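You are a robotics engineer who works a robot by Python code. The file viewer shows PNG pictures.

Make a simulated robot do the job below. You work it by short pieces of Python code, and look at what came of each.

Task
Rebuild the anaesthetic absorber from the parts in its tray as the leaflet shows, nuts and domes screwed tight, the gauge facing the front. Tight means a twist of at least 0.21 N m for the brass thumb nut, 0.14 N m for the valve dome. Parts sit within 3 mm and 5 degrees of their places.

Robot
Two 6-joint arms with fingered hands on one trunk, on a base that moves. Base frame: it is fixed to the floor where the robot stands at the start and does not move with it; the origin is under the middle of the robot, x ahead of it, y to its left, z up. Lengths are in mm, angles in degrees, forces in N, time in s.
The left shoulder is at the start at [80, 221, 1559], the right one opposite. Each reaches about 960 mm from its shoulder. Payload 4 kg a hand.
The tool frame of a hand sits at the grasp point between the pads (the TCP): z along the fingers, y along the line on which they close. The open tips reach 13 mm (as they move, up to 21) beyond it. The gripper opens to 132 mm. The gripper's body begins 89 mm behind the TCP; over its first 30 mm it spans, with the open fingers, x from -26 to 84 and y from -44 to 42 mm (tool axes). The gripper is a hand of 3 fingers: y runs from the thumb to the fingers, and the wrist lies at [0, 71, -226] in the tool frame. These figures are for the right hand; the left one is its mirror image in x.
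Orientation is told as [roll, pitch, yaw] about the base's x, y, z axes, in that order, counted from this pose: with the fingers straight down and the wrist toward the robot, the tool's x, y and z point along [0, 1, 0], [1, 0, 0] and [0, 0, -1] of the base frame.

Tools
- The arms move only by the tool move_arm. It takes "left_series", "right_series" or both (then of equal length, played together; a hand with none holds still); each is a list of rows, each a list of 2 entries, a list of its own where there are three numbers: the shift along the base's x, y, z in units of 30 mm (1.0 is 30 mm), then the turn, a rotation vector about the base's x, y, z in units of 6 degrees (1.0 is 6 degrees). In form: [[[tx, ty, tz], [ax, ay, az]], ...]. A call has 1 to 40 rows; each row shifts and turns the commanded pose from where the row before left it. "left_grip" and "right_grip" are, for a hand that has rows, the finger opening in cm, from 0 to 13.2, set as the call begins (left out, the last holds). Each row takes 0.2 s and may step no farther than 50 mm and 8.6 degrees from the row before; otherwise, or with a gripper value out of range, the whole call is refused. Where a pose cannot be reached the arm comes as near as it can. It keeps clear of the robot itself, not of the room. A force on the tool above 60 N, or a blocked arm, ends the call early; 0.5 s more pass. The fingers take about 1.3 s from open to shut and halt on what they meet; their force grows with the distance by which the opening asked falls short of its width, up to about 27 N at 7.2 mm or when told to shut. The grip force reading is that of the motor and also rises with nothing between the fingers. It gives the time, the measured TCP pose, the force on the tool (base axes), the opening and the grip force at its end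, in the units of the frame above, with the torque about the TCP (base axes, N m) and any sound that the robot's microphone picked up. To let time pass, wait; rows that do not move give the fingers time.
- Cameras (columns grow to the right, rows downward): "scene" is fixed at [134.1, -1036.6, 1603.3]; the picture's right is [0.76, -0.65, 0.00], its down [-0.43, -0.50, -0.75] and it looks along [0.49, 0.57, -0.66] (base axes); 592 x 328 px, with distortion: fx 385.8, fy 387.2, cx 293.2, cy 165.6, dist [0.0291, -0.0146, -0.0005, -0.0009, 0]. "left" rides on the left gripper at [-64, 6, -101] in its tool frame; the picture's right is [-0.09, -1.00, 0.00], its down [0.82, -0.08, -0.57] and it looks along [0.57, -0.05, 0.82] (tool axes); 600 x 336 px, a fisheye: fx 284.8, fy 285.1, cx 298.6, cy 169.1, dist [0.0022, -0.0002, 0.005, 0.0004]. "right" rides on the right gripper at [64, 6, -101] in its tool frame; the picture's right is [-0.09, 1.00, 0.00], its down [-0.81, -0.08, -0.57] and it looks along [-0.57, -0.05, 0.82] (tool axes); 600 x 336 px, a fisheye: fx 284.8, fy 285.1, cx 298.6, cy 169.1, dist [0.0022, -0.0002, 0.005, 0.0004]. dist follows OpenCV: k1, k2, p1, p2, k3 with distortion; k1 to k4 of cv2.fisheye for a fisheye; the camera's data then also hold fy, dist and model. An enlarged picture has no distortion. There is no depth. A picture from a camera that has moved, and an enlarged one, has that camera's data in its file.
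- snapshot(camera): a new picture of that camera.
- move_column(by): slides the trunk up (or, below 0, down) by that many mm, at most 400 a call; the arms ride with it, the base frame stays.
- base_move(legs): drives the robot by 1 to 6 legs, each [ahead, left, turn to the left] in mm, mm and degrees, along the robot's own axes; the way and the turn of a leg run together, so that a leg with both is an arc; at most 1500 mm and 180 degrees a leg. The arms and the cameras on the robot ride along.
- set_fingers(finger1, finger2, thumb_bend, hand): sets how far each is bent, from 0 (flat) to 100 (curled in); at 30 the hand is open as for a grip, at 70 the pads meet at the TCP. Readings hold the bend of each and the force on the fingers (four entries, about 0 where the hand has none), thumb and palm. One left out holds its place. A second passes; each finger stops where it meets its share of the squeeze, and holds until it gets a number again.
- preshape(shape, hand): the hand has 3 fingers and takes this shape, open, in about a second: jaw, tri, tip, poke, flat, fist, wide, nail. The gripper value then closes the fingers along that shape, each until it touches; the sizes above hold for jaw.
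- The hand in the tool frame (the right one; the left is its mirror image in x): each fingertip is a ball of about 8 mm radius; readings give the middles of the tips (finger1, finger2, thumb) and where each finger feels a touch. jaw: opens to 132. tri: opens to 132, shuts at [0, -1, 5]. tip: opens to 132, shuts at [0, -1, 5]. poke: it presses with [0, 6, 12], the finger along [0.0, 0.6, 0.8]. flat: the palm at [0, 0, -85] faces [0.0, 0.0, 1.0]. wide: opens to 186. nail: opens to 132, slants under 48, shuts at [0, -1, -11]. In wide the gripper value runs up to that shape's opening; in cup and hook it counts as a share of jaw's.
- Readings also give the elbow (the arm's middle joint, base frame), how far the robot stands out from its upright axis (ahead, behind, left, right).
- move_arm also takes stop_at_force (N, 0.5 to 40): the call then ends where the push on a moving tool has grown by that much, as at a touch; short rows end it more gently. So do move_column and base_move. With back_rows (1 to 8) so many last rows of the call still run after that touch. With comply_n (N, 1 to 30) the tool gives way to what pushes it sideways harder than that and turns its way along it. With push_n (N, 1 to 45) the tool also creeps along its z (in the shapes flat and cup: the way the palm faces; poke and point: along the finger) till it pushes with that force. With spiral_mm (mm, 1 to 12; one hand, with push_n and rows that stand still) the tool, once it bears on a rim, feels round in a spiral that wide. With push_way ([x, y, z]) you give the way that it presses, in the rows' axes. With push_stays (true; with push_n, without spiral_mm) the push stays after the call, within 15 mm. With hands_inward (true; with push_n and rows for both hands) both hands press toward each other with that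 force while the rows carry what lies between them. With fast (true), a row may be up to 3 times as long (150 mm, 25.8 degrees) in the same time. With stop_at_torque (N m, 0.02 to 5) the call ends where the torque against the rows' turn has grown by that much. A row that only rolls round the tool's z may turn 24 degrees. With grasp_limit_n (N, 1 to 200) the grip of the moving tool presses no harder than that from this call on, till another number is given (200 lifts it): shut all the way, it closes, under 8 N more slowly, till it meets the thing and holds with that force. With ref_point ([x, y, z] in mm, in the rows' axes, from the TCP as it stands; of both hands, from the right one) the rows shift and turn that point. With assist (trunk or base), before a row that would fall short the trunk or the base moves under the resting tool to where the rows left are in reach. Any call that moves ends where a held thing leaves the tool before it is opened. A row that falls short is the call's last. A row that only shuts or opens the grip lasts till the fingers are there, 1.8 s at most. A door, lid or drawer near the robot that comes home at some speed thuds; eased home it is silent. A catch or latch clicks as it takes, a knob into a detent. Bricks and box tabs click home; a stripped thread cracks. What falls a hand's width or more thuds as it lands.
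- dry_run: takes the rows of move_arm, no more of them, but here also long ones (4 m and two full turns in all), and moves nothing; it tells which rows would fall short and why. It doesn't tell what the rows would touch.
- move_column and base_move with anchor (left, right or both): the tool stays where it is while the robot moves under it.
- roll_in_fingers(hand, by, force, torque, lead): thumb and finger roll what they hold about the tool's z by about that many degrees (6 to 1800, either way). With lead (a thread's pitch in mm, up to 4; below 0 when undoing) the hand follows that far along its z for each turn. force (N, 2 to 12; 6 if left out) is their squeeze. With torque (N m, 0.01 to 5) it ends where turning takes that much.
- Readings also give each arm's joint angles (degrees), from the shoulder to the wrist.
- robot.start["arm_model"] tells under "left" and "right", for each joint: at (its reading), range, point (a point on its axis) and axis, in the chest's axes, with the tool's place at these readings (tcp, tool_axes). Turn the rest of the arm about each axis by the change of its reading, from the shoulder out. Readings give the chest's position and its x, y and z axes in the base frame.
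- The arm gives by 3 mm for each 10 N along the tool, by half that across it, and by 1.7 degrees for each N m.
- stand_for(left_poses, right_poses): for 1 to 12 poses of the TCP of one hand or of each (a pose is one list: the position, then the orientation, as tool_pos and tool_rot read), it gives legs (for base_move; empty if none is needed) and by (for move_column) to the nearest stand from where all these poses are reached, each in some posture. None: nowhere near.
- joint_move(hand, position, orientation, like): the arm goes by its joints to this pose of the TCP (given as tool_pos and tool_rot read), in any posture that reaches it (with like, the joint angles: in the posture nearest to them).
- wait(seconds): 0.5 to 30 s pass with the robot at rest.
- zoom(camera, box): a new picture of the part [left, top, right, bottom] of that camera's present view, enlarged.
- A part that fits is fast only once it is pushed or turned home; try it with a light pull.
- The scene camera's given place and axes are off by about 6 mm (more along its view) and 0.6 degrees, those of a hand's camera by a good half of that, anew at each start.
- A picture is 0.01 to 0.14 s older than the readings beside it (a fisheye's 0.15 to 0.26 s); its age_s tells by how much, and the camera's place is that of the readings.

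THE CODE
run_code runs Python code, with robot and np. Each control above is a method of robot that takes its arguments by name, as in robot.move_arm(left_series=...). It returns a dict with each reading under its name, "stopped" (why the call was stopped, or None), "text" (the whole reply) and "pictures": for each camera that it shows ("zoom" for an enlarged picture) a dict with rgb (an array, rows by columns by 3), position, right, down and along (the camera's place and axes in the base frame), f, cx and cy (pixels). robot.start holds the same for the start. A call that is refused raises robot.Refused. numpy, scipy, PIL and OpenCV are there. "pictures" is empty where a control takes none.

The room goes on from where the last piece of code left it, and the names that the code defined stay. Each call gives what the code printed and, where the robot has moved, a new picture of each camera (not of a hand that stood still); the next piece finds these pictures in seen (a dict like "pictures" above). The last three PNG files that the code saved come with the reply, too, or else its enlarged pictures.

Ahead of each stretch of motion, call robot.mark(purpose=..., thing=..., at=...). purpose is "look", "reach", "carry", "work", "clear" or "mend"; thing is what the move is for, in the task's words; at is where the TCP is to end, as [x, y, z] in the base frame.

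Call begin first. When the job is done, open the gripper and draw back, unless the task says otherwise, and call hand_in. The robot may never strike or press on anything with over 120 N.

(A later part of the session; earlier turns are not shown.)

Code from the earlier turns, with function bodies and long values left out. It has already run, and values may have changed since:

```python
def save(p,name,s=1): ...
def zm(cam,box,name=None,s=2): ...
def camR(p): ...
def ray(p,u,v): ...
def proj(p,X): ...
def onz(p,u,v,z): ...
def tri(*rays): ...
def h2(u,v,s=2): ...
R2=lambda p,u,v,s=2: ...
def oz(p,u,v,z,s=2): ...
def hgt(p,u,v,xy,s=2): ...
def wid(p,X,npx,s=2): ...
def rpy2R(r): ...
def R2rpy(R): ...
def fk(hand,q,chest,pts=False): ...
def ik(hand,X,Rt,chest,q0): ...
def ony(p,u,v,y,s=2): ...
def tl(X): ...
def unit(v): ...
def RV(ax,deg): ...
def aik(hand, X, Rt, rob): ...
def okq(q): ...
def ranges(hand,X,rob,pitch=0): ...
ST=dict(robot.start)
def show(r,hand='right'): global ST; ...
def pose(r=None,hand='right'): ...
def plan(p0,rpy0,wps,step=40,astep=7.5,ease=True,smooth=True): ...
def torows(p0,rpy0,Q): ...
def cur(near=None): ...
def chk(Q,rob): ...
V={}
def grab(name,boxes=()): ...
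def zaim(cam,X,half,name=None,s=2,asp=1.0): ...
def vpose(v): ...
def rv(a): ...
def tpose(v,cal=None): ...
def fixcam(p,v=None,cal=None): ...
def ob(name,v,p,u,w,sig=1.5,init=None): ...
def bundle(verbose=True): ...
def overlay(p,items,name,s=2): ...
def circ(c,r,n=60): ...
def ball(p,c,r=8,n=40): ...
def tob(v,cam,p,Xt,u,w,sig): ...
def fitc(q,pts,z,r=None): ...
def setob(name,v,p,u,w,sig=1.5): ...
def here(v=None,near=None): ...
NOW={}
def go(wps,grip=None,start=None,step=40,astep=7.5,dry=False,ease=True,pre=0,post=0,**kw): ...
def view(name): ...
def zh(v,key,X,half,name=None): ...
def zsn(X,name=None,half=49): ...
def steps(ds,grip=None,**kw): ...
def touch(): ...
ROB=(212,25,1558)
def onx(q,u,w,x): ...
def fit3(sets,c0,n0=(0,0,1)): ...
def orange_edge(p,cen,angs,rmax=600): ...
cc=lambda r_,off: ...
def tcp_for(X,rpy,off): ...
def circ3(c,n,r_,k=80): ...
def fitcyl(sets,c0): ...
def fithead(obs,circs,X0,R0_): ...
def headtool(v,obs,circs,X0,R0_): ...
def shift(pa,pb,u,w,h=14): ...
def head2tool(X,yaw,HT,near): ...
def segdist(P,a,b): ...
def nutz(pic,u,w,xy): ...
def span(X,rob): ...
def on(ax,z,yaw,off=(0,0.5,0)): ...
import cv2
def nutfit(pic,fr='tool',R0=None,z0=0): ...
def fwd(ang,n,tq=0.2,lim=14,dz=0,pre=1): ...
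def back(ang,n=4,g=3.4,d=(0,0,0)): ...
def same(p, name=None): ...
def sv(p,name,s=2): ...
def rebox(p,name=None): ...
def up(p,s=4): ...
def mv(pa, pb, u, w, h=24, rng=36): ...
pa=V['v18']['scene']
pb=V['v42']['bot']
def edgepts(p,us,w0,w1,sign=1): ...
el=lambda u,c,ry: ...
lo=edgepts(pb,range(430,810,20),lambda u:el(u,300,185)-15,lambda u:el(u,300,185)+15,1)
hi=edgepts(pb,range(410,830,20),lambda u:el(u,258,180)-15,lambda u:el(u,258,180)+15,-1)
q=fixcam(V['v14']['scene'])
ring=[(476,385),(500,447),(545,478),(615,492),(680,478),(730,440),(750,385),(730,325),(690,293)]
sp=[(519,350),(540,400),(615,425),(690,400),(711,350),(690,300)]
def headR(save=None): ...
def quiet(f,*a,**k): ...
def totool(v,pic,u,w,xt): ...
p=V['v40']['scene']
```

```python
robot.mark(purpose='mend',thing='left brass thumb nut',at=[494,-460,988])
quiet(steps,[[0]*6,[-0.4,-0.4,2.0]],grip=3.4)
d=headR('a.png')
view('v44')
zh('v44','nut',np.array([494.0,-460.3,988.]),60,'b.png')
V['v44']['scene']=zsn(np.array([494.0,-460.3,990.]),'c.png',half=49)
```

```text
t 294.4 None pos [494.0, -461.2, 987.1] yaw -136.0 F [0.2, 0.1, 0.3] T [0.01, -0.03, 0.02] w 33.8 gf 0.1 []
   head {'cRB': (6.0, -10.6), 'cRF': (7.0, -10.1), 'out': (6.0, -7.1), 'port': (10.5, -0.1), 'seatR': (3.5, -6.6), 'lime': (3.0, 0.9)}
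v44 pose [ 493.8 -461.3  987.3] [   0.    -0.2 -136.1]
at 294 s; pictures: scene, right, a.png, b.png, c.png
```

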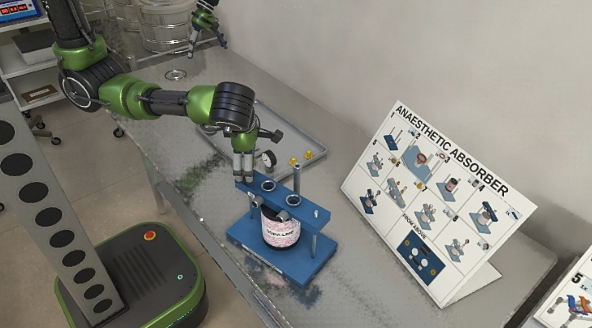

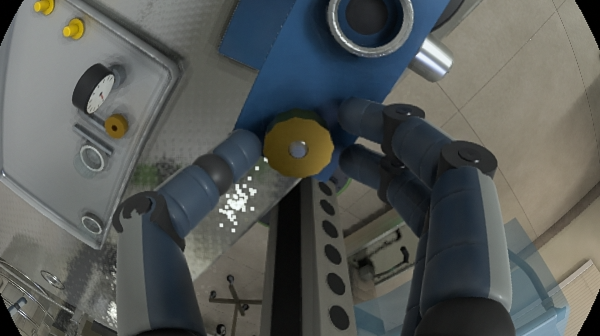

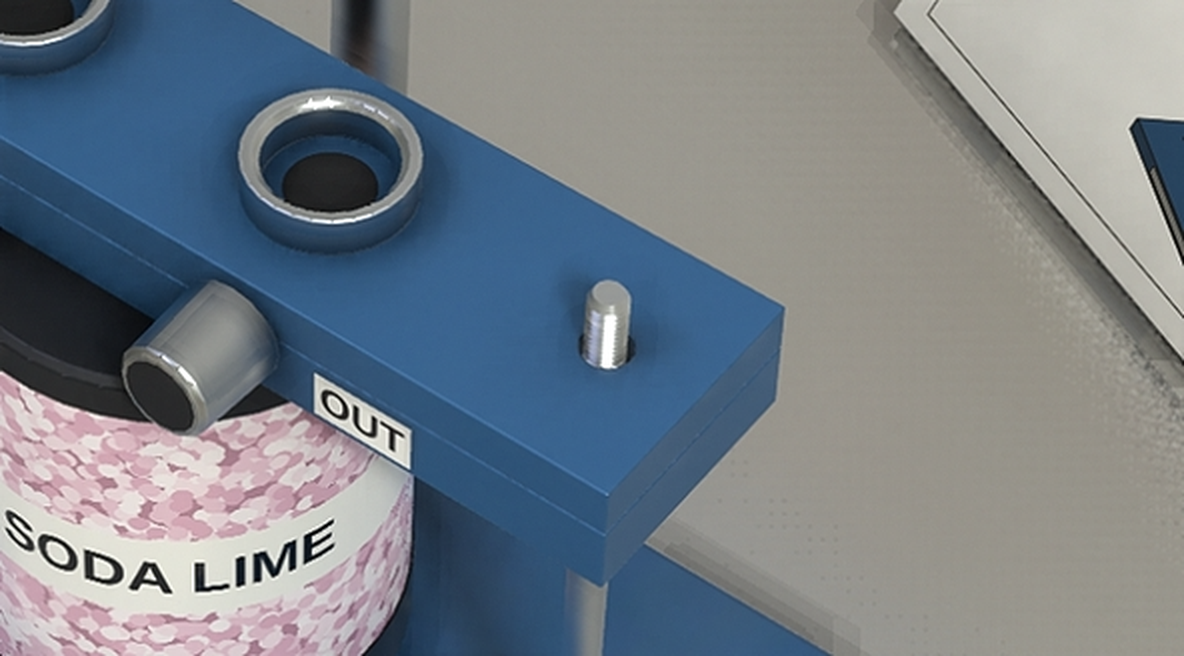

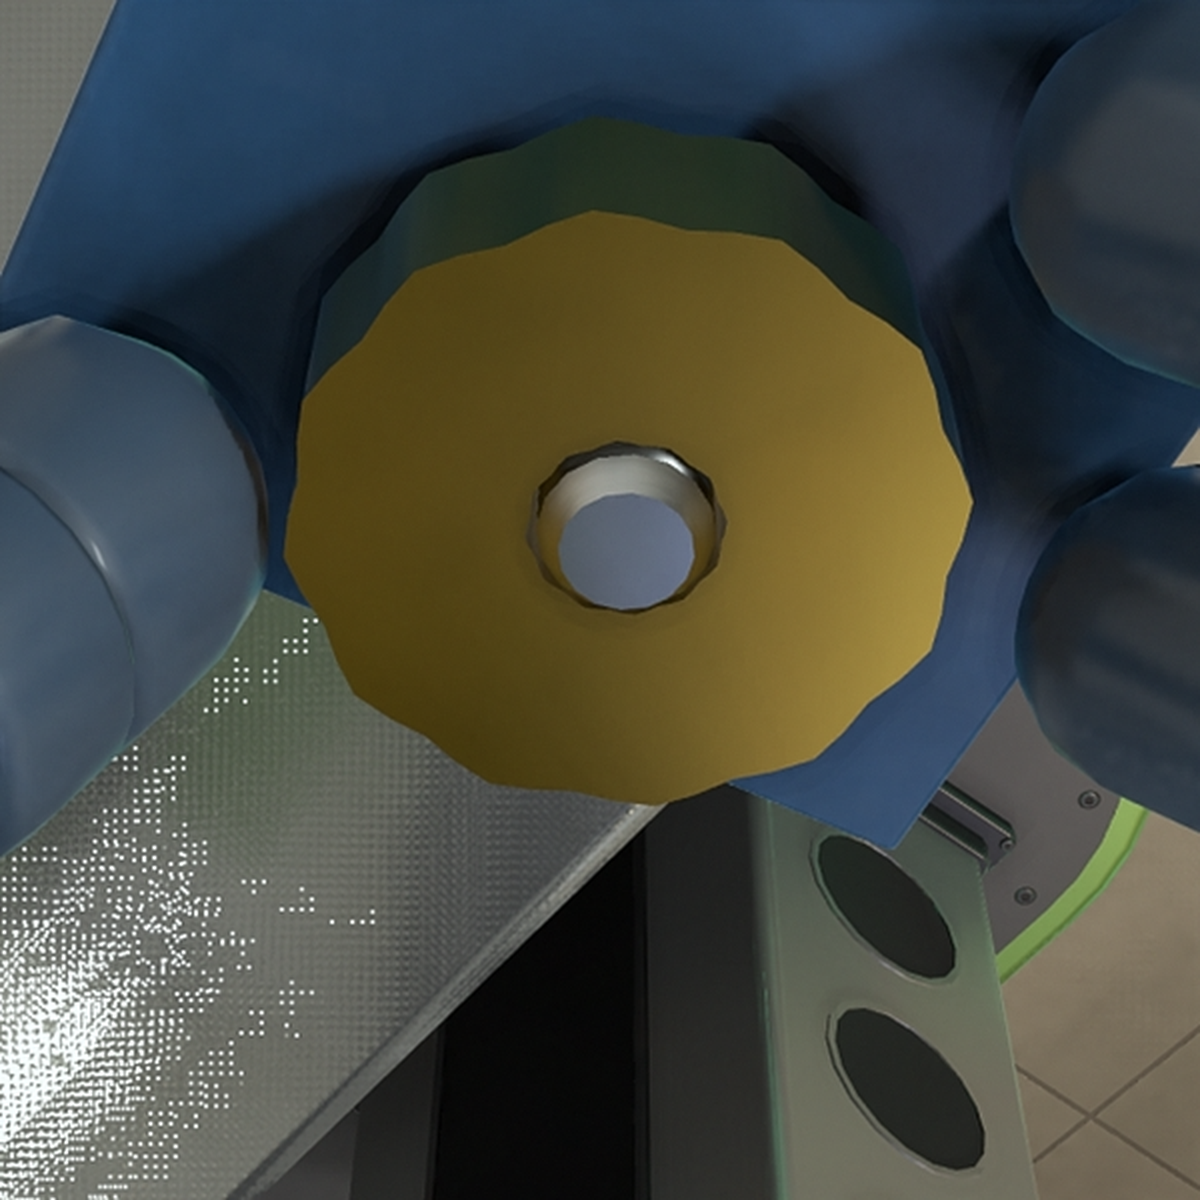

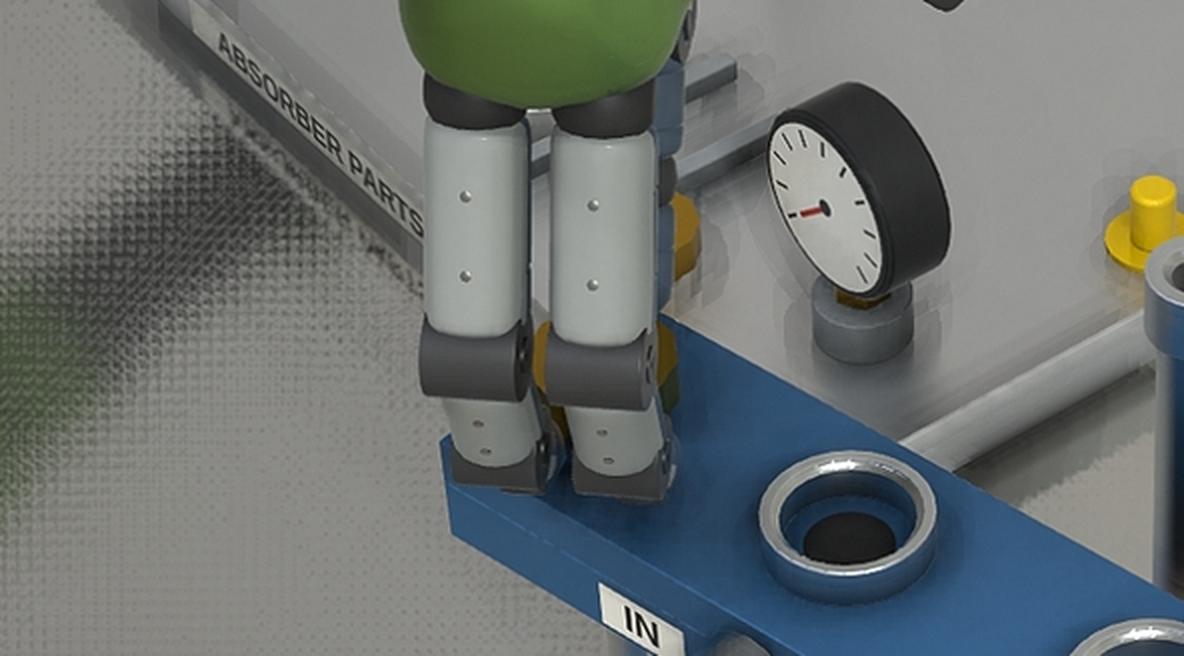

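```python
def tri2(pairs):
    A=np.zeros((3,3)); b=np.zeros(3); rs=[]
    for q,u,w in pairs:
        o,d=ray(q,*h2(u,w)); d=unit(d); M=np.eye(3)-np.outer(d,d); A+=M; b+=M@o; rs.append((o,d))
    X=np.linalg.solve(A,b); return X.round(2),round(max(np.linalg.norm(np.cross(X-o,d)) for o,d in rs),2)
def anchored(v,key,u,w,X):
    # shift the hand camera so that a known point X lies on its ray
    q=fixcam(V[v]['z'][key],v); o,d=ray(q,*h2(u,w)); d=unit(d); e=(X-o)-d*np.dot(X-o,d); q['position']=q['position']+e; print(v,'anchor shift',e.round(2)); return q
TLt=np.array([494.0,-460.3,987.3])
s44=fixcam(V['v44']['scene']); s36=fixcam(V['v36']['scene']); s40=fixcam(V['v40']['scene'])
print('rod top in scene',oz(s40,600,349,987.3))
q44=anchored('v44','nut',627,551,TLt); q36=anchored('v36','nut',611,534,TLt)
print('corner v44',tri2([(q44,896,849),(s44,441,441)]))
print('corner v36',tri2([(q36,877,852),(s36,438,439)]))
q40=anchored('v40','nut',639,506,TLt); q39=anchored('v39','nut',605,524,TLt); q42=anchored('v42','nut',620,527,TLt)
print('back corner v40',tri2([(q40,641,884),(s40,631,293)]))
print('back corner v42',tri2([(q42,656,860),(fixcam(V['v42']['scene']),622,305)]))
# nut 2 and floor
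q=fixcam(V['v43']['z']['tray'],'v43')
print('nut2 top',tri2([(q,709,697),(s40,640,222)]))
```

```text
rod top in scene [ 493.7 -460.4  987.3]
v44 anchor shift [ 0.3 -0.2 -0.2]
v36 anchor shift [-0.7  0.2  0.3]
corner v44 (array([ 463.9, -446.5,  970.5]), np.float64(0.02))
corner v36 (array([ 463.5, -446.2,  971. ]), np.float64(0.16))
v40 anchor shift [ 0.6 -0.3  0.1]
v39 anchor shift [0.3 0.3 0.2]
v42 anchor shift [ 0.3 -0.4 -0. ]
back corner v40 (array([ 517.1, -437.1,  972.8]), np.float64(0.11))
back corner v42 (array([ 515.7, -435.5,  969.2]), np.float64(0.12))
nut2 top (array([ 622.5, -279.2,  829.7]), np.float64(1.33))
at 294 s; pictures: none, as the robot has not moved
```

```python
NOW['pose']=here('v44',-136)
N2=np.array([628.8,-271.6,820.3]); rp2=np.array([0,0,-178.])
G2=tcp_for(N2+[0,0,1.0],rp2,(0,2.0,0)); print(G2)
wps=[([494.5,-460,1008],[0,0,-142]),([545,-400,1010],[0,0,-155]),([618,-290,935],[0,0,-174]),(G2+[0,0,32],rp2)]
go(wps,dry=True)
```

```text
[ 630.8 -271.5  821.3]
[ 494. -461. 1002.    0.   -0. -139.] [  64.   -5.    0.  109.   41. -110.   88.] 478 
[ 503. -450. 1009.    0.    0. -146.] [  62.   -7.    0.  112.   41. -105.   95.] 463 
[ 527. -422. 1010.    0.    0. -151.] [ 56. -10.   0. 115.  40. -98. 104.] 450 
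[ 549. -394. 1010.    0.    0. -156.] [ 49. -12.   0. 117.  38. -91. 112.] 440 
[ 569. -365. 1001.    0.    0. -161.] [ 42. -14.   0. 118.  34. -83. 121.] 438 
[ 587. -338.  986.    0.    0. -166.] [ 35. -16.   0. 116.  30. -74. 129.] 445 
[ 603. -313.  965.    0.    0. -170.] [ 28. -16.   0. 113.  26. -66. 138.] 459 
[ 617. -292.  939.    0.    0. -174.] [ 22. -16.   0. 109.  21. -58. 146.] 481 
[ 625. -280.  906.    0.    0. -176.] [ 19. -15.   0. 102.  18. -51. 151.] 509 
[ 630. -273.  871.    0.    0. -178.] [ 17. -14.   0.  95.  17. -45. 153.] 540 
[ 631. -272.  853.    0.    0. -178.] [ 16. -13.   0.  91.  18. -41. 153.] 555 
11 every row is in reach
right fingertips at the last pose, as now bent (base frame): [[606.0, -283.0, 848.0], [605.0, -259.0, 848.0], [657.0, -270.0, 849.0]]
at 294 s; pictures: scene
```

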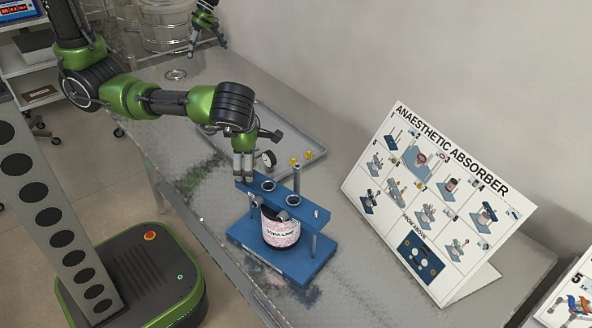

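```python
robot.mark(purpose='reach',thing='second brass thumb nut',at=G2.round().tolist())
r=go(wps,grip=3.3)
view('v45')
zh('v45','nut',N2,70,'a.png')
V['v45']['scene']=zsn(N2,'b.png',half=49)
V['v45']['sL']=zsn(np.array([494.0,-460.3,990.]),'c.png',half=49)
d=headR()
```

```text
t 297.0 stopped: None
  tool_pos [628.8, -269.2, 852.9] | tool_rot [0.0, -0.3, -177.9] | wrist_force [0.4, 0.0, 0.0] | wrist_torque [-0.02, 0.01, -0.01] | grip_width 33.8 | grasp_force 0.1 | finger forces [0.0, 0.0, 0.0, 0.0, 0.0, 0.0] | fingertips [[12.1, 25.0, 4.8], [-12.3, 25.1, 4.6], [-0.1, -24.7, 4.2]] | joint angles [15.8, -13.3, 0.0, 91.8, 17.2, -41.3, 153.0]
  >> right joints allow a turn about the tool's z of: [10.0, -140.0]
  cmd [ 630.8 -271.5  853.3    0.     0.  -178. ]
v45 pose [ 628.5 -269.3  853.2] [  -0.    -0.4 -177.9]
   head {'cRB': (6.0, -10.6), 'cRF': (7.0, -10.1), 'out': (6.0, -7.1), 'port': (10.5, -0.1), 'seatR': (3.5, -6.6), 'lime': (3.0, 0.9)}
at 297 s; pictures: scene, right, a.png, b.png, c.png
```

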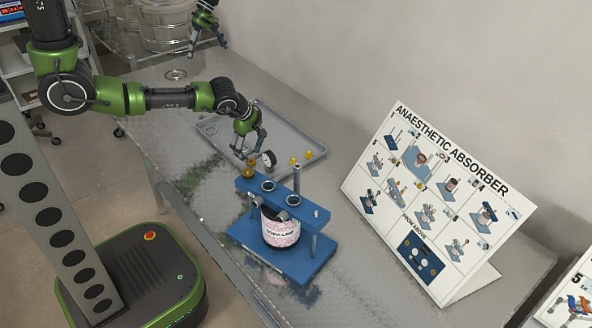

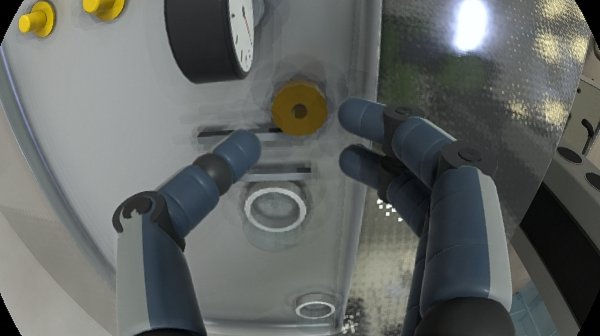

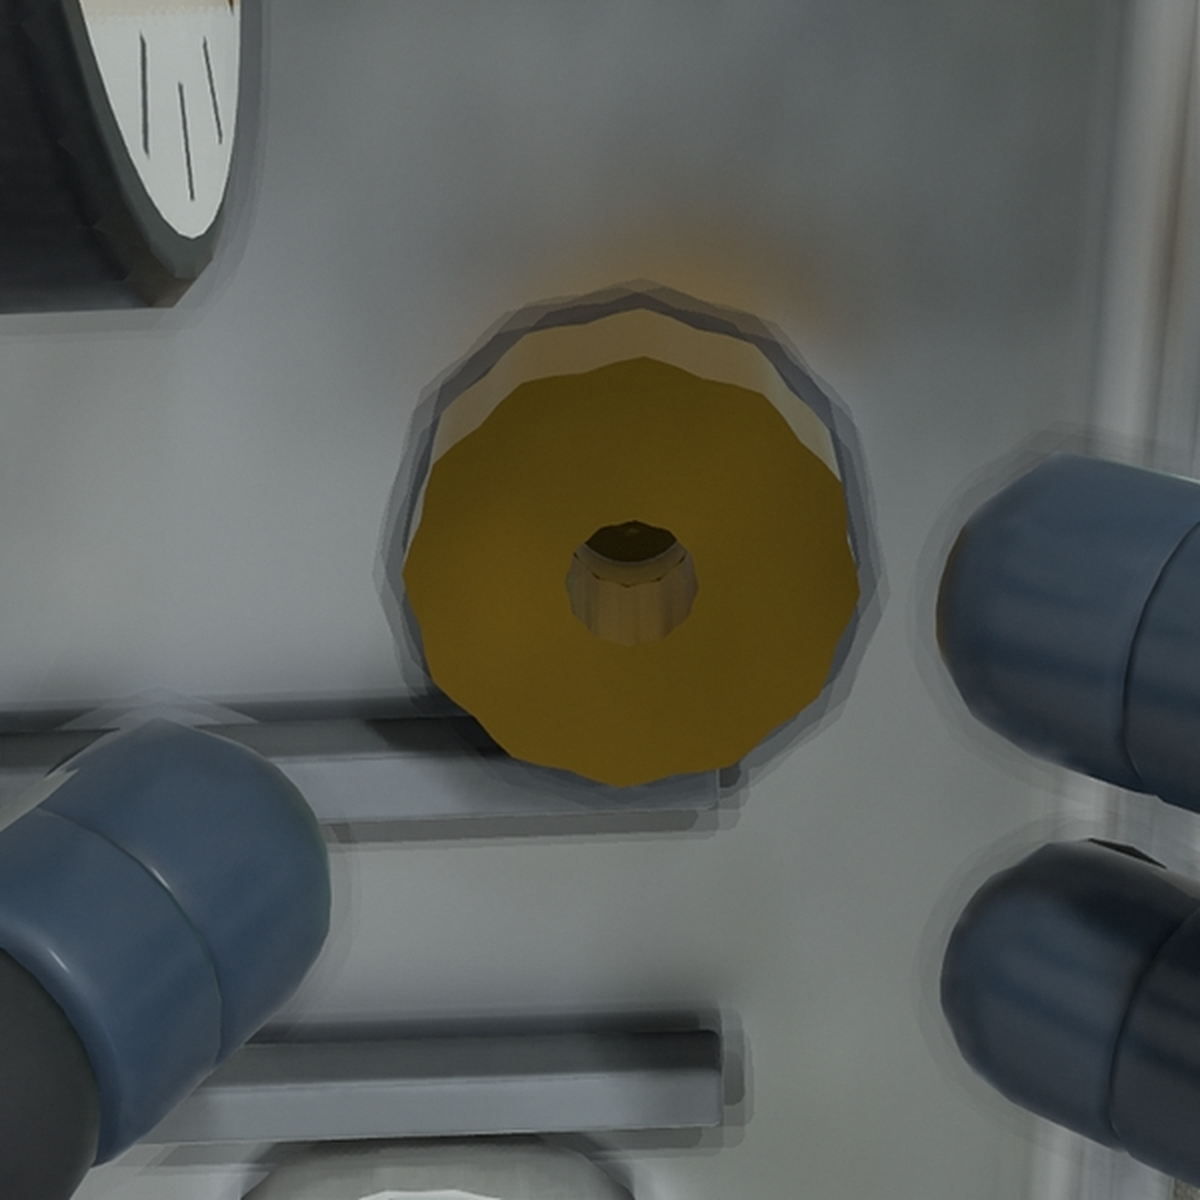

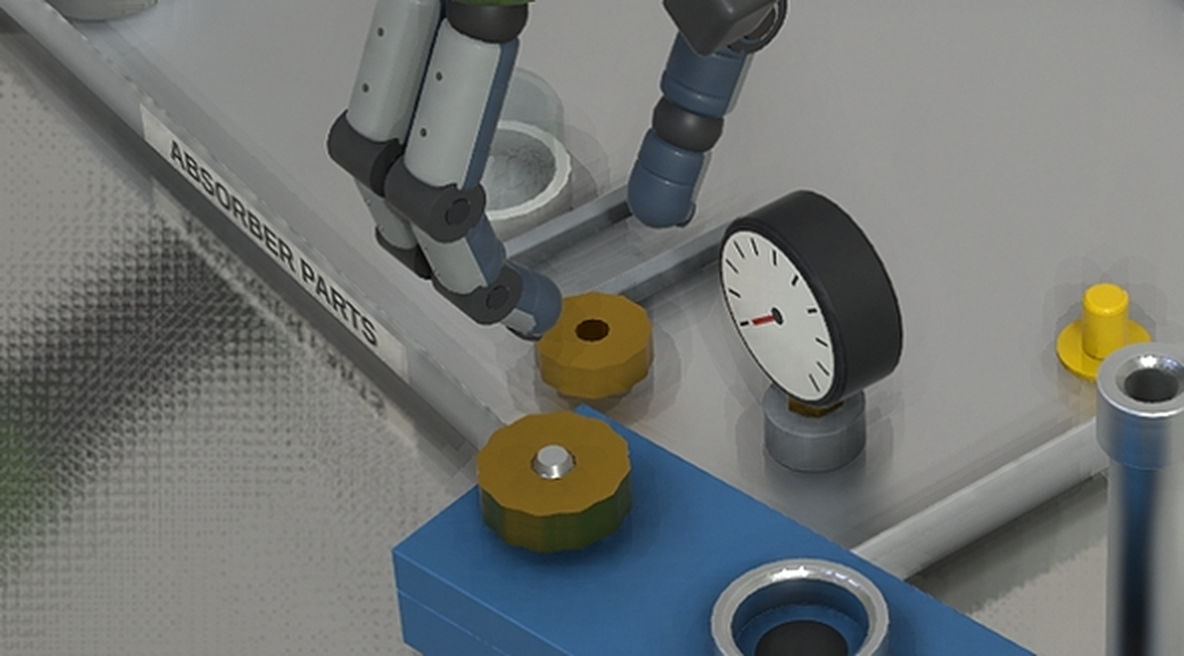

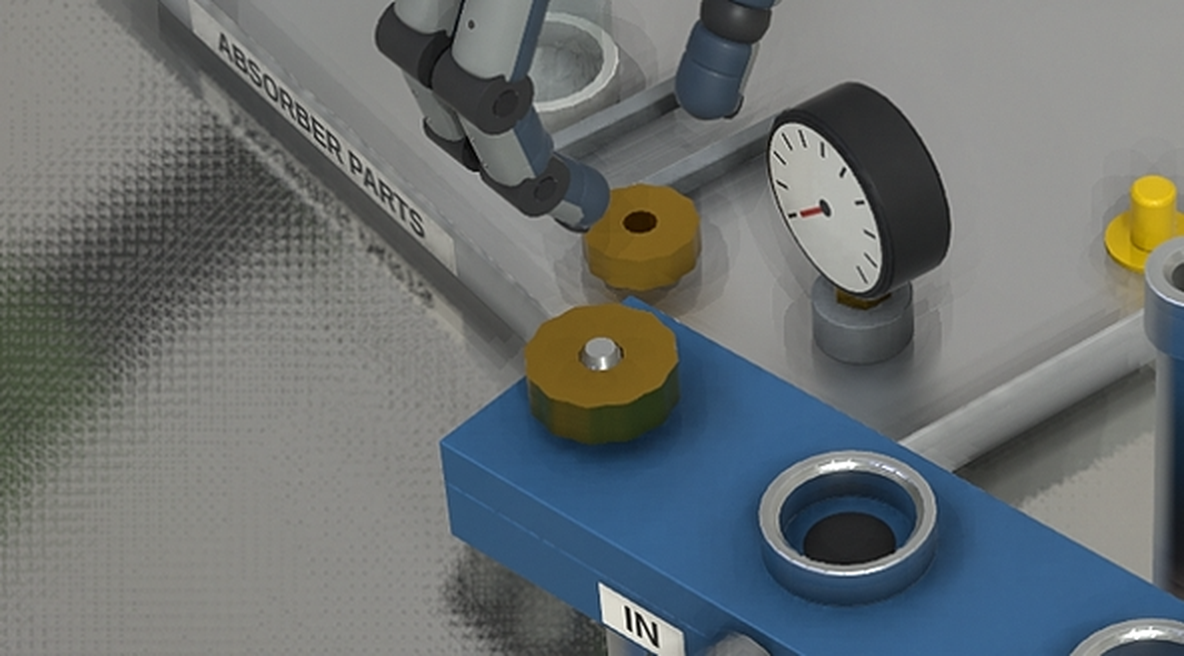

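```python
q=fixcam(V['v45']['z']['nut'],'v45')
vs=[(645,357),(762,392),(845,485),(859,594),(820,695),(729,767),(622,788),(512,756),(432,677),(403,574),(434,462),(524,382)]
for z in (818,819,820,821,822): print(z,fitc(q,vs,z))
print('tri',tri2([(q,631.5,583),(fixcam(V['v45']['scene']),592,330)]))
c=fitc(q,vs,820.3)[0]
for w in (646,585,562): print(w,hgt(q,630,w,c[:2]+[0,4.3]))
print('rim',[oz(q,u,300,823).round(1) for u in (1100,1120,1150,1175)])
print('rail',oz(q,718,808,810).round(1),oz(q,400,760,810).round(1),oz(q,400,820,810).round(1))
print(V['v45']['pos'],V['v45']['rot'],ST['chest position'],ST['robot x, y, heading'])
```

```text
818 (array([ 628.1, -271.9,  818. ]), np.float64(15.19), 0.11, array([632.5, 584.2]))
819 (array([ 628.1, -272.3,  819. ]), np.float64(15.08), 0.11, array([632.5, 584.2]))
820 (array([ 628.1, -272.7,  820. ]), np.float64(14.98), 0.11, array([632.5, 584.2]))
821 (array([ 628.1, -273.2,  821. ]), np.float64(14.87), 0.11, array([632.5, 584.2]))
822 (array([ 628.1, -273.6,  822. ]), np.float64(14.76), 0.11, array([632.5, 584.2]))
tri (array([ 627.9, -273. ,  821.3]), np.float64(0.41))
646 [ 628.5 -268.6  820.4]
585 [ 628.4 -268.6  810.4]
562 [ 628.3 -268.6  806.3]
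rim [array([ 599.3, -290.3,  823. ]), array([ 598.1, -290.2,  823. ]), array([ 596.4, -290.1,  823. ]), array([ 594.9, -290. ,  823. ])]
rail [ 622.8 -250.3  810. ] [ 646.  -255.7  810. ] [ 646.6 -250.7  810. ]
[ 628.8 -269.2  852.9] [   0.    -0.3 -177.9] [212.8, 24.7, 1559.6] [210.3, 24.8, 0.3]
at 297 s; pictures: none, as the robot has not moved
```

```python
zh('v45','rim',np.array([598,-300,815.]),60,'a.png')
zh('v45','corner',np.array([598,-370,815.]),60,'b.png')
V['v45']['corner']=zsn(np.array([598,-360,815.]),'c.png',half=49)
```

```text
Traceback (most recent call last):
  File "code107", line 2, in <module>
    zh('v45','corner',np.array([598,-370,815.]),60,'b.png')
    ~~^^^^^^^^^^^^^^^^^^^^^^^^^^^^^^^^^^^^^^^^^^^^^^^^^^^^^
  File "code22", line 21, in zh
    V[v]['z'][key]=p=zaim('right',X,half,name); return p
                     ~~~~^^^^^^^^^^^^^^^^^^^^^
  File "code15", line 13, in zaim
    return zm(cam,box,name,s)
  File "code2", line 2, in zm
    r=robot.zoom(camera=cam,box=box); p=r['pictures']['zoom']
Refused: -19 is not a number from 0 to 336
at 297 s; pictures: a.png
```

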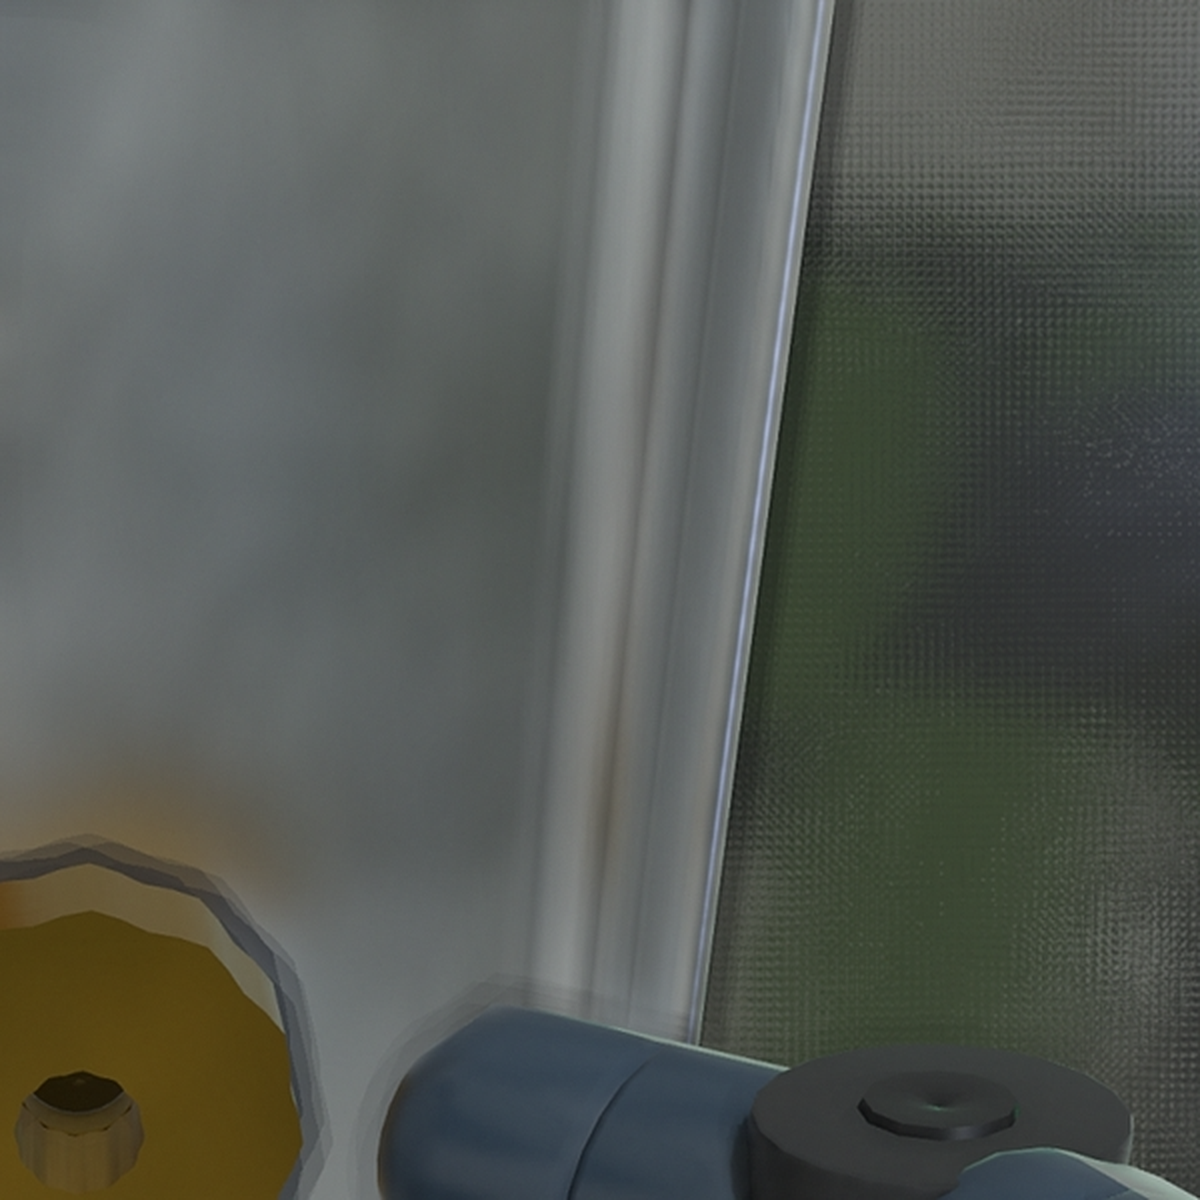

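```python
q=fixcam(V['v45']['z']['rim'],'v45')
print('floor edge',oz(q,540,900,804.5).round(1),'mid',oz(q,598,900,810).round(1),oz(q,637,900,818).round(1),'rim',[oz(q,u,900,823).round(1) for u in (680,700,718)])
print([oz(q,u,w,823).round(1) for u,w in ((833,0),(772,500),(703,1030))])
s=fixcam(V['v45']['scene'])
```

```text
floor edge [ 595.2 -281.4  804.5] mid [ 592.4 -283.   810. ] [ 591.8 -285.5  818. ] rim [array([ 590.4, -287. ,  823. ]), array([ 589.2, -286.9,  823. ]), array([ 588.1, -286.9,  823. ])]
[array([ 587.3, -331.8,  823. ]), array([ 587.5, -309.2,  823. ]), array([ 588.1, -278.6,  823. ])]
at 297 s; pictures: none, as the robot has not moved
```

```python
NOW['pose']=here('v45',-178)
N2=np.array([628.0,-272.9,820.5]); G2=tcp_for(N2+[0,0,1.0],rp2,(0,2.6,0)); print(G2)
r=go([(G2+[0,0,16],rp2),(G2,rp2)],grip=3.3,step=5,stop_at_force=4)
touch()
view('v46')
zh('v46','nut',N2,70,'a.png')
V['v46']['scene']=zsn(N2,'b.png',half=49)
print(nutfit(V['v46']['z']['nut']))
```

```text
[ 630.6 -272.8  821.5]
t 299.0 stopped: None
  tool_pos [632.5, -273.8, 821.9] | tool_rot [0.0, 0.4, -178.4] | wrist_force [-0.1, 0.2, 0.0] | wrist_torque [0.0, 0.02, 0.0] | grip_width 33.8 | grasp_force 0.1 | finger forces [0.0, 0.1, 0.1, 0.1, 0.0, 0.0] | fingertips [[12.1, 25.0, 4.8], [-12.3, 25.1, 4.6], [-0.1, -24.7, 4.2]] | joint angles [16.7, -11.3, 0.0, 84.2, 20.5, -35.6, 149.0]
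  >> right joints allow a turn about the tool's z of: [10.0, -340.0]
  cmd [ 630.6 -272.8  821.5    0.     0.  -178. ]
  touch None mean force None
v46 pose [ 632.4 -274.6  822.3] [   0.     0.4 -178.3]
{'c': array([0.3, 3.2]), 'r': np.float64(15.588), 'phase': np.float64(2.7), 'rms': 1.09}
at 299 s; pictures: scene, right, a.png, b.png
```

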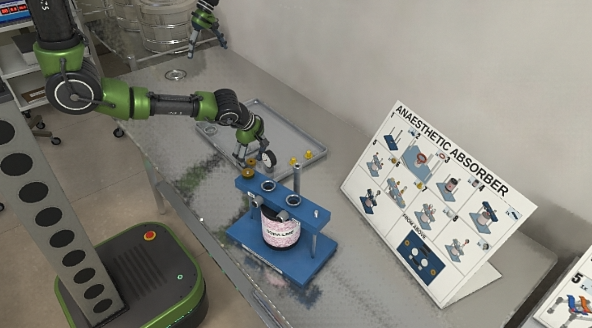

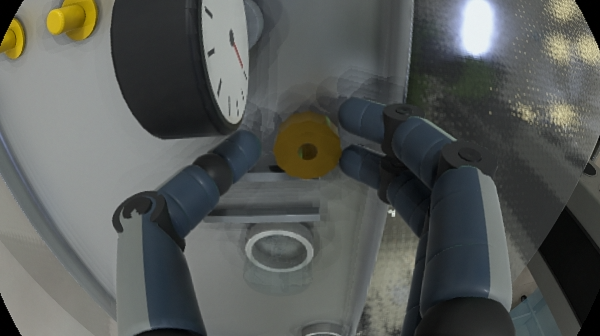

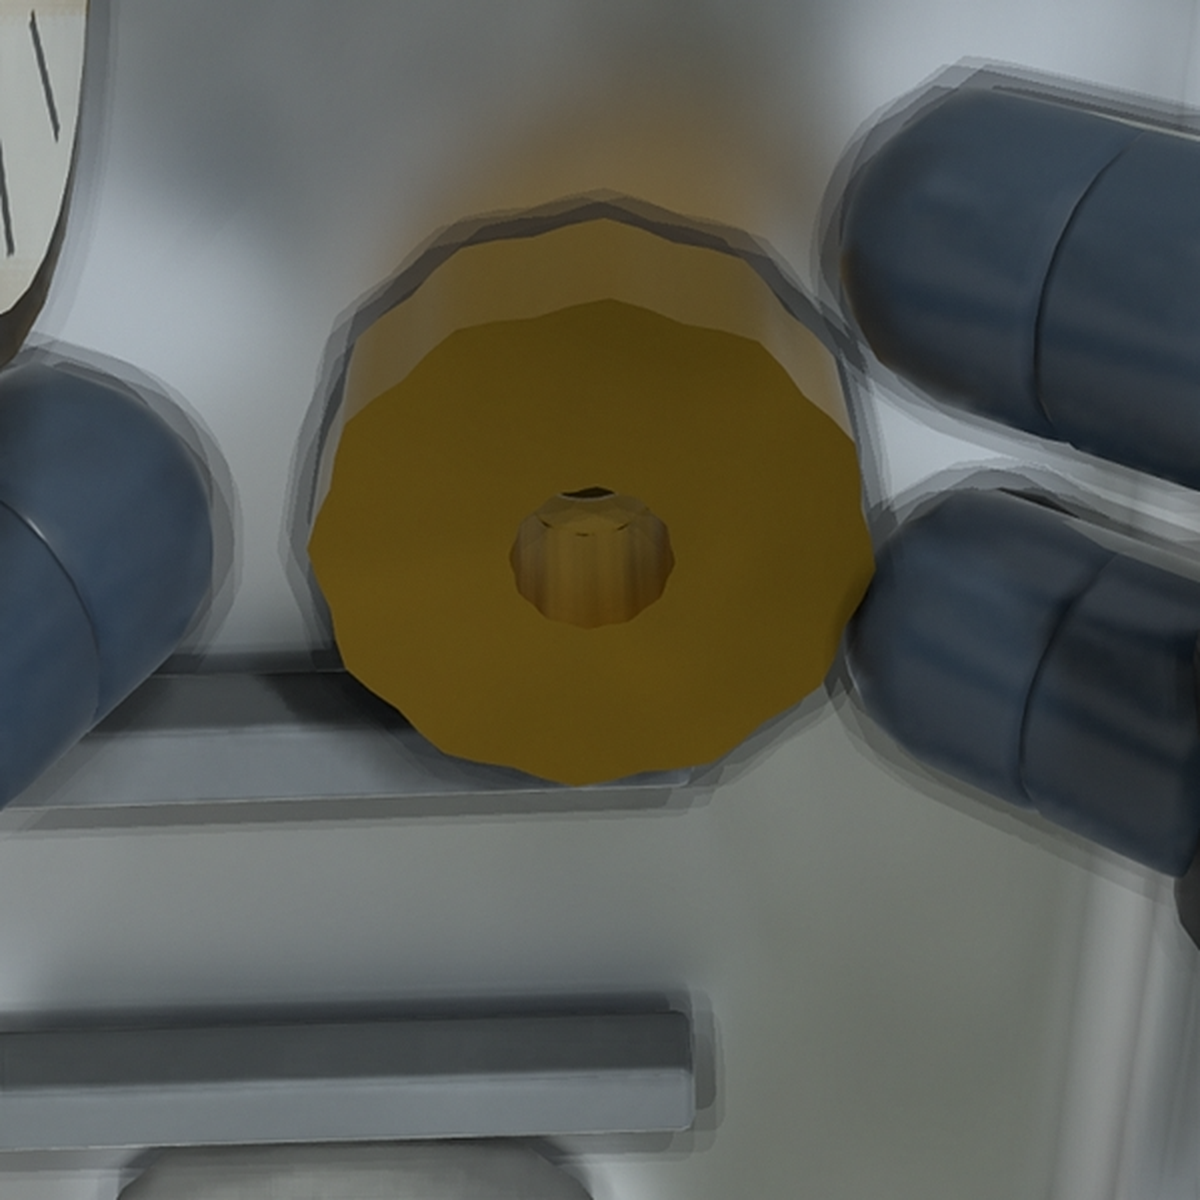

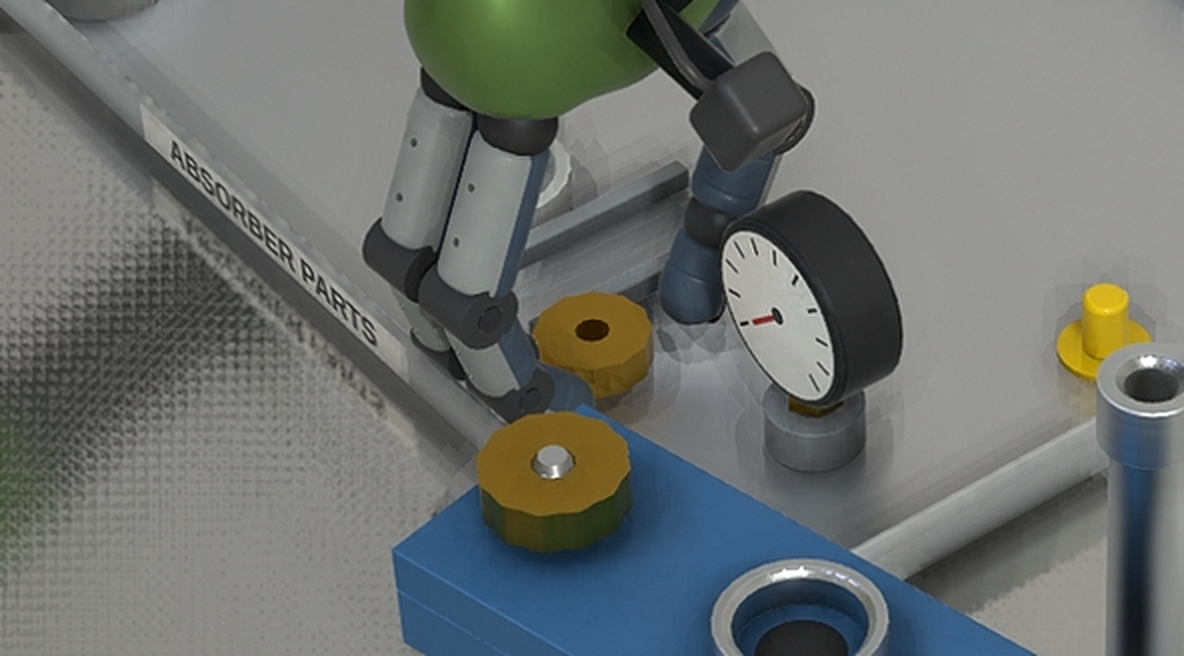

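```python
r=steps([[-0.7,0.6,-0.5],[-0.7,0.6,-0.5],[0,0,0]],grip=0,grasp_limit_n=10)
touch()
view('v47')
zh('v47','nut',N2,70,'a.png')
print(nutfit(V['v47']['z']['nut']))
```

```text
t 300.1 stopped: None
  tool_pos [630.6, -271.3, 819.8] | tool_rot [0.0, 0.4, -178.4] | wrist_force [-0.1, -0.7, -0.2] | wrist_torque [-0.05, 0.01, 0.02] | grip_width 22.7 | grasp_force 6.8 | finger forces [2.6, 3.6, 0.0, 0.1, 6.0, 0.0] | fingertips [[11.9, 17.9, 4.9], [-11.3, 20.5, 4.9], [-0.3, -18.9, 4.1]] | joint angles [16.5, -11.4, 0.0, 84.2, 20.3, -35.4, 149.3]
  >> right joints allow a turn about the tool's z of: [10.0, -340.0]
  touch [[5.4, 14.5, 5.1], [-7.9, 15.1, 5.0], [-1.4, -11.7, 4.0]] mean force None
v47 pose [ 630.2 -272.3  820.5] [   0.     0.4 -178.3]
{'c': array([0.1, 2.3]), 'r': np.float64(15.718), 'phase': np.float64(-2.3), 'rms': 1.25}
at 300 s; pictures: scene, right, a.png
```

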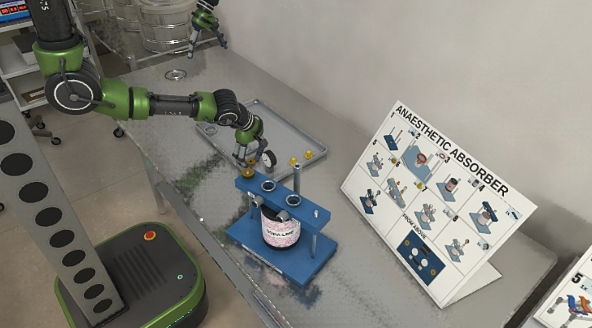

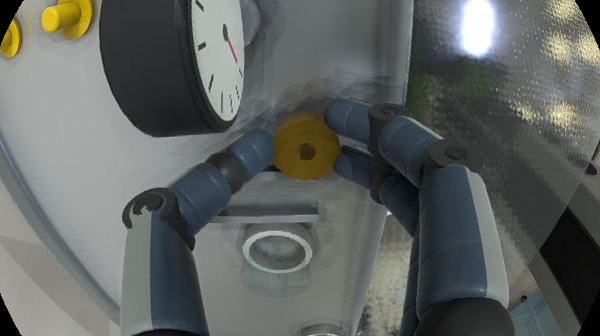

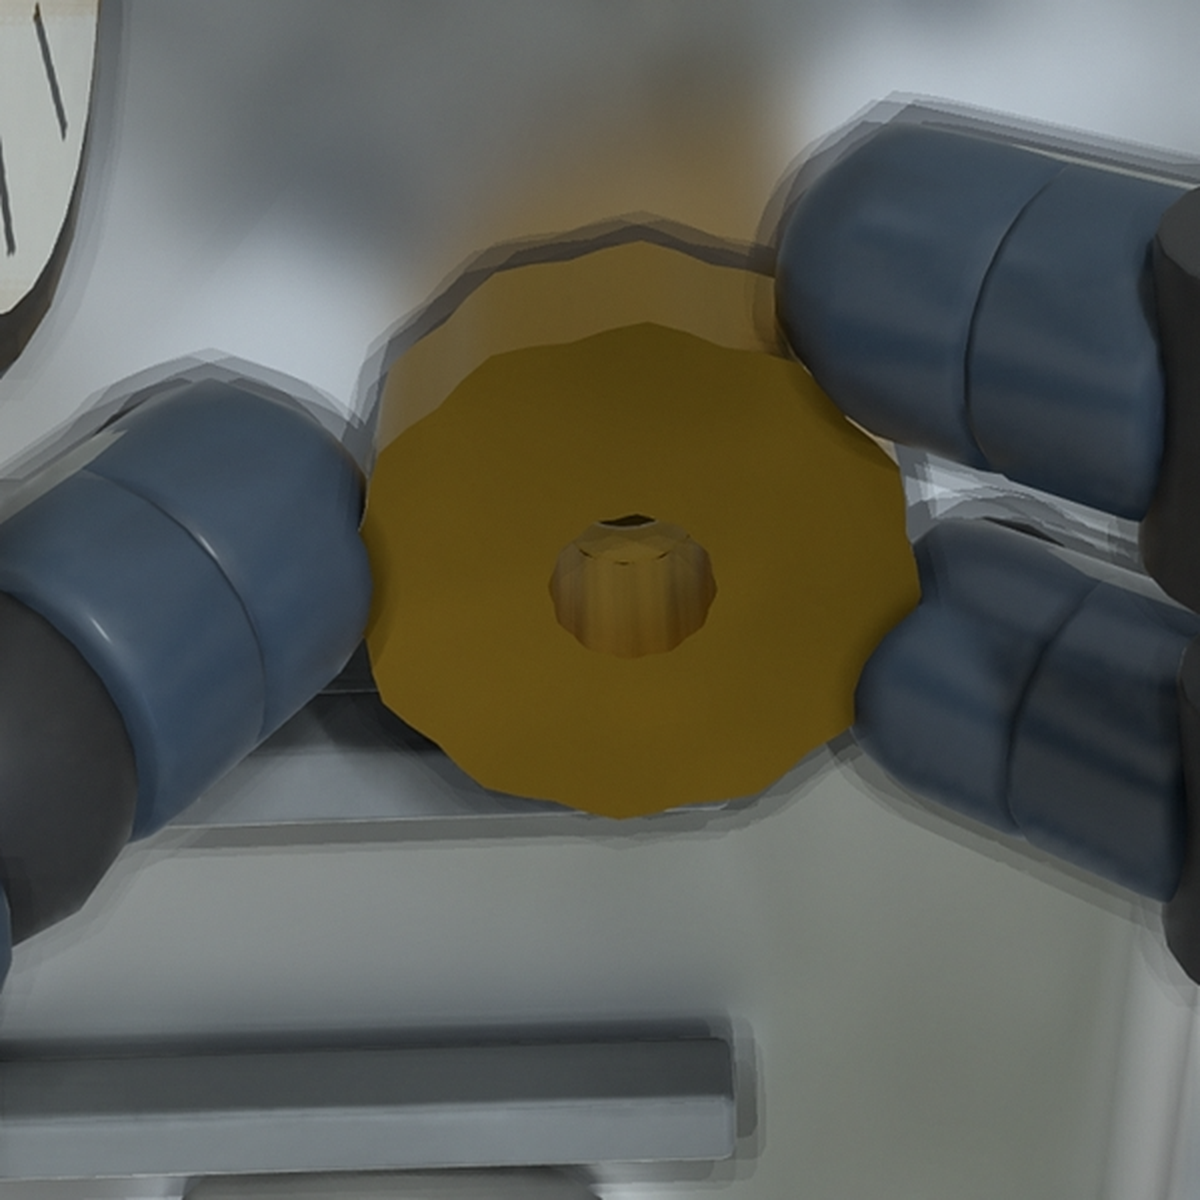

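```python
q=fixcam(V['v47']['z']['nut'],'tool')
vs=[(646,322),(492,355),(377,448),(380,694),(487,789),(621,819),(757,793),(920,598),(901,467)]
for z in (-1,0,1): print(z,fitc(q,vs,z))
TRt=np.array([533.0,-655.8,987.3])
for z in (987,995,1015,1025): print(z,ranges('right',np.array([533,-655.8,z]),ROB))
NOW['pose']=here('v47',-178)
rpR=np.array([0,0,-132.]); H=tcp_for(TRt+[0,0,27],rpR,(0.3,2.3,0))
wps=[([630.5,-272,860],[0,0,-178]),([622,-285,925],[0,0,-175]),([575,-360,1010],[0,0,-165]),([520,-460,1030],[0,0,-156]),([515,-570,1030],[0,0,-146]),(H+[0,6,6],[0,0,-135]),(H,rpR)]
go(wps,dry=True,step=35)
```

```text
-1 (array([-0.8,  2.5, -1. ]), np.float64(15.09), 0.16, array([631.9, 587.6]))
0 (array([-1.5,  2.5,  0. ]), np.float64(15.23), 0.16, array([631.9, 587.6]))
1 (array([-2.1,  2.5,  1. ]), np.float64(15.38), 0.16, array([631.9, 587.6]))
987 [(-180, -122), (-2, 110), (126, 180)]
995 [(-180, -124), (0, 110), (126, 180)]
1015 [(-180, -130), (6, 108), (126, 180)]
1025 [(-180, -134), (8, 108), (128, 180)]
[ 630. -272.  838.    0.    0. -178.] [ 16. -12.   0.  88.  19. -39. 151.] 569 
[ 630. -273.  873.    0.    0. -178.] [ 17. -14.   0.  96.  17. -45. 153.] 539 
[ 626. -279.  906.    0.    0. -176.] [ 18. -15.   0. 102.  18. -51. 151.] 509 
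[ 618. -291.  938.    0.    0. -174.] [ 22. -16.   0. 108.  21. -58. 147.] 482 
[ 607. -308.  966.    0.    0. -171.] [ 26. -16.   0. 113.  24. -65. 141.] 458 
[ 594. -330.  990.    0.    0. -169.] [ 32. -16.   0. 117.  28. -72. 135.] 440 
[ 578. -355. 1008.    0.    0. -166.] [ 39. -15.   0. 119.  31. -79. 128.] 430 
[ 560. -383. 1018.    0.    0. -163.] [ 46. -13.   0. 119.  35. -86. 121.] 428 
[ 540. -411. 1025.    0.    0. -160.] [ 52. -11.   0. 119.  38. -93. 115.] 430 
[ 524. -441. 1029.    0.    0. -158.] [ 58.  -8.   0. 117.  40. -98. 109.] 441 
[ 519. -475. 1030.    0.    0. -155.] [  62.   -4.    0.  112.   41. -103.  104.] 463 
[ 517. -510. 1030.    0.    0. -152.] [  65.    1.    0.  107.   42. -106.  100.] 489 
[ 515. -545. 1030.    0.    0. -149.] [  67.    7.    0.  101.   42. -108.   95.] 517 
[ 516. -580. 1030.    0.    0. -145.] [  68.   12.    0.   93.   42. -110.   90.] 547 
[ 525. -613. 1027.    0.    0. -141.] [  69.   18.    0.   85.   41. -111.   85.] 582 
[ 534. -645. 1021.    0.    0. -136.] [  69.   25.    0.   74.   39. -111.   77.] 619 
[ 534. -654. 1014.    0.    0. -132.] [  69.   27.    0.   69.   38. -112.   73.] 633 
17 every row is in reach
right fingertips at the last pose, as now bent (base frame): [[533.0, -676.0, 1009.0], [513.0, -662.0, 1009.0], [548.0, -640.0, 1010.0]]
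at 300 s; pictures: scene
```

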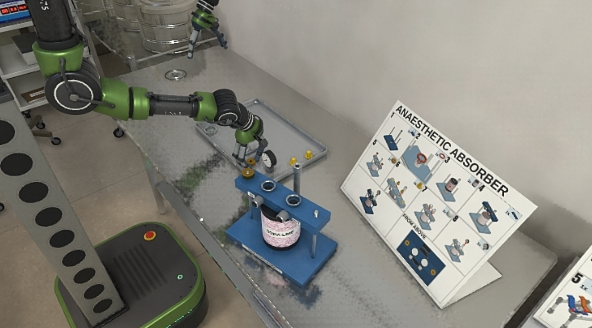

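```python
rpH=np.array([0,0,-138.]); H=tcp_for(TRt+[0,0,43],rpH,(-1.1,2.5,0))
wps=[([630.5,-272,860],[0,0,-178]),([622,-285,925],[0,0,-175]),([575,-360,1010],[0,0,-165]),([520,-460,1032],[0,0,-156]),([516,-570,1034],[0,0,-147]),(H,rpH)]
robot.mark(purpose='carry',thing='second brass thumb nut',at=[534,-654,992])
r=go(wps,step=35)
view('v48')
zh('v48','nut',TRt+[0,0,20],70,'a.png')
V['v48']['scene']=zsn(TRt+[0,0,10],'b.png',half=49)
```

```text
t 304.1 stopped: None
  tool_pos [536.9, -653.3, 1030.8] | tool_rot [-0.2, 0.2, -137.9] | wrist_force [0.3, 0.1, 0.3] | wrist_torque [-0.01, -0.01, 0.02] | grip_width 22.3 | grasp_force 9.8 | finger forces [4.1, 6.1, 0.0, 0.1, 8.6, 0.0] | fingertips [[12.5, 16.6, 4.5], [-11.3, 20.5, 4.9], [-0.1, -18.3, 4.0]] | joint angles [69.2, 25.8, 0.0, 73.8, 40.1, -111.1, 79.8]
  >> right joints allow a turn about the tool's z of: [90.0, 0.0]
  cmd [ 535.6 -654.9 1030.3    0.     0.  -138. ]
v48 pose [ 536.6 -654.2 1031.1] [  -0.2    0.2 -137.9]
at 304 s; pictures: scene, right, a.png, b.png
```

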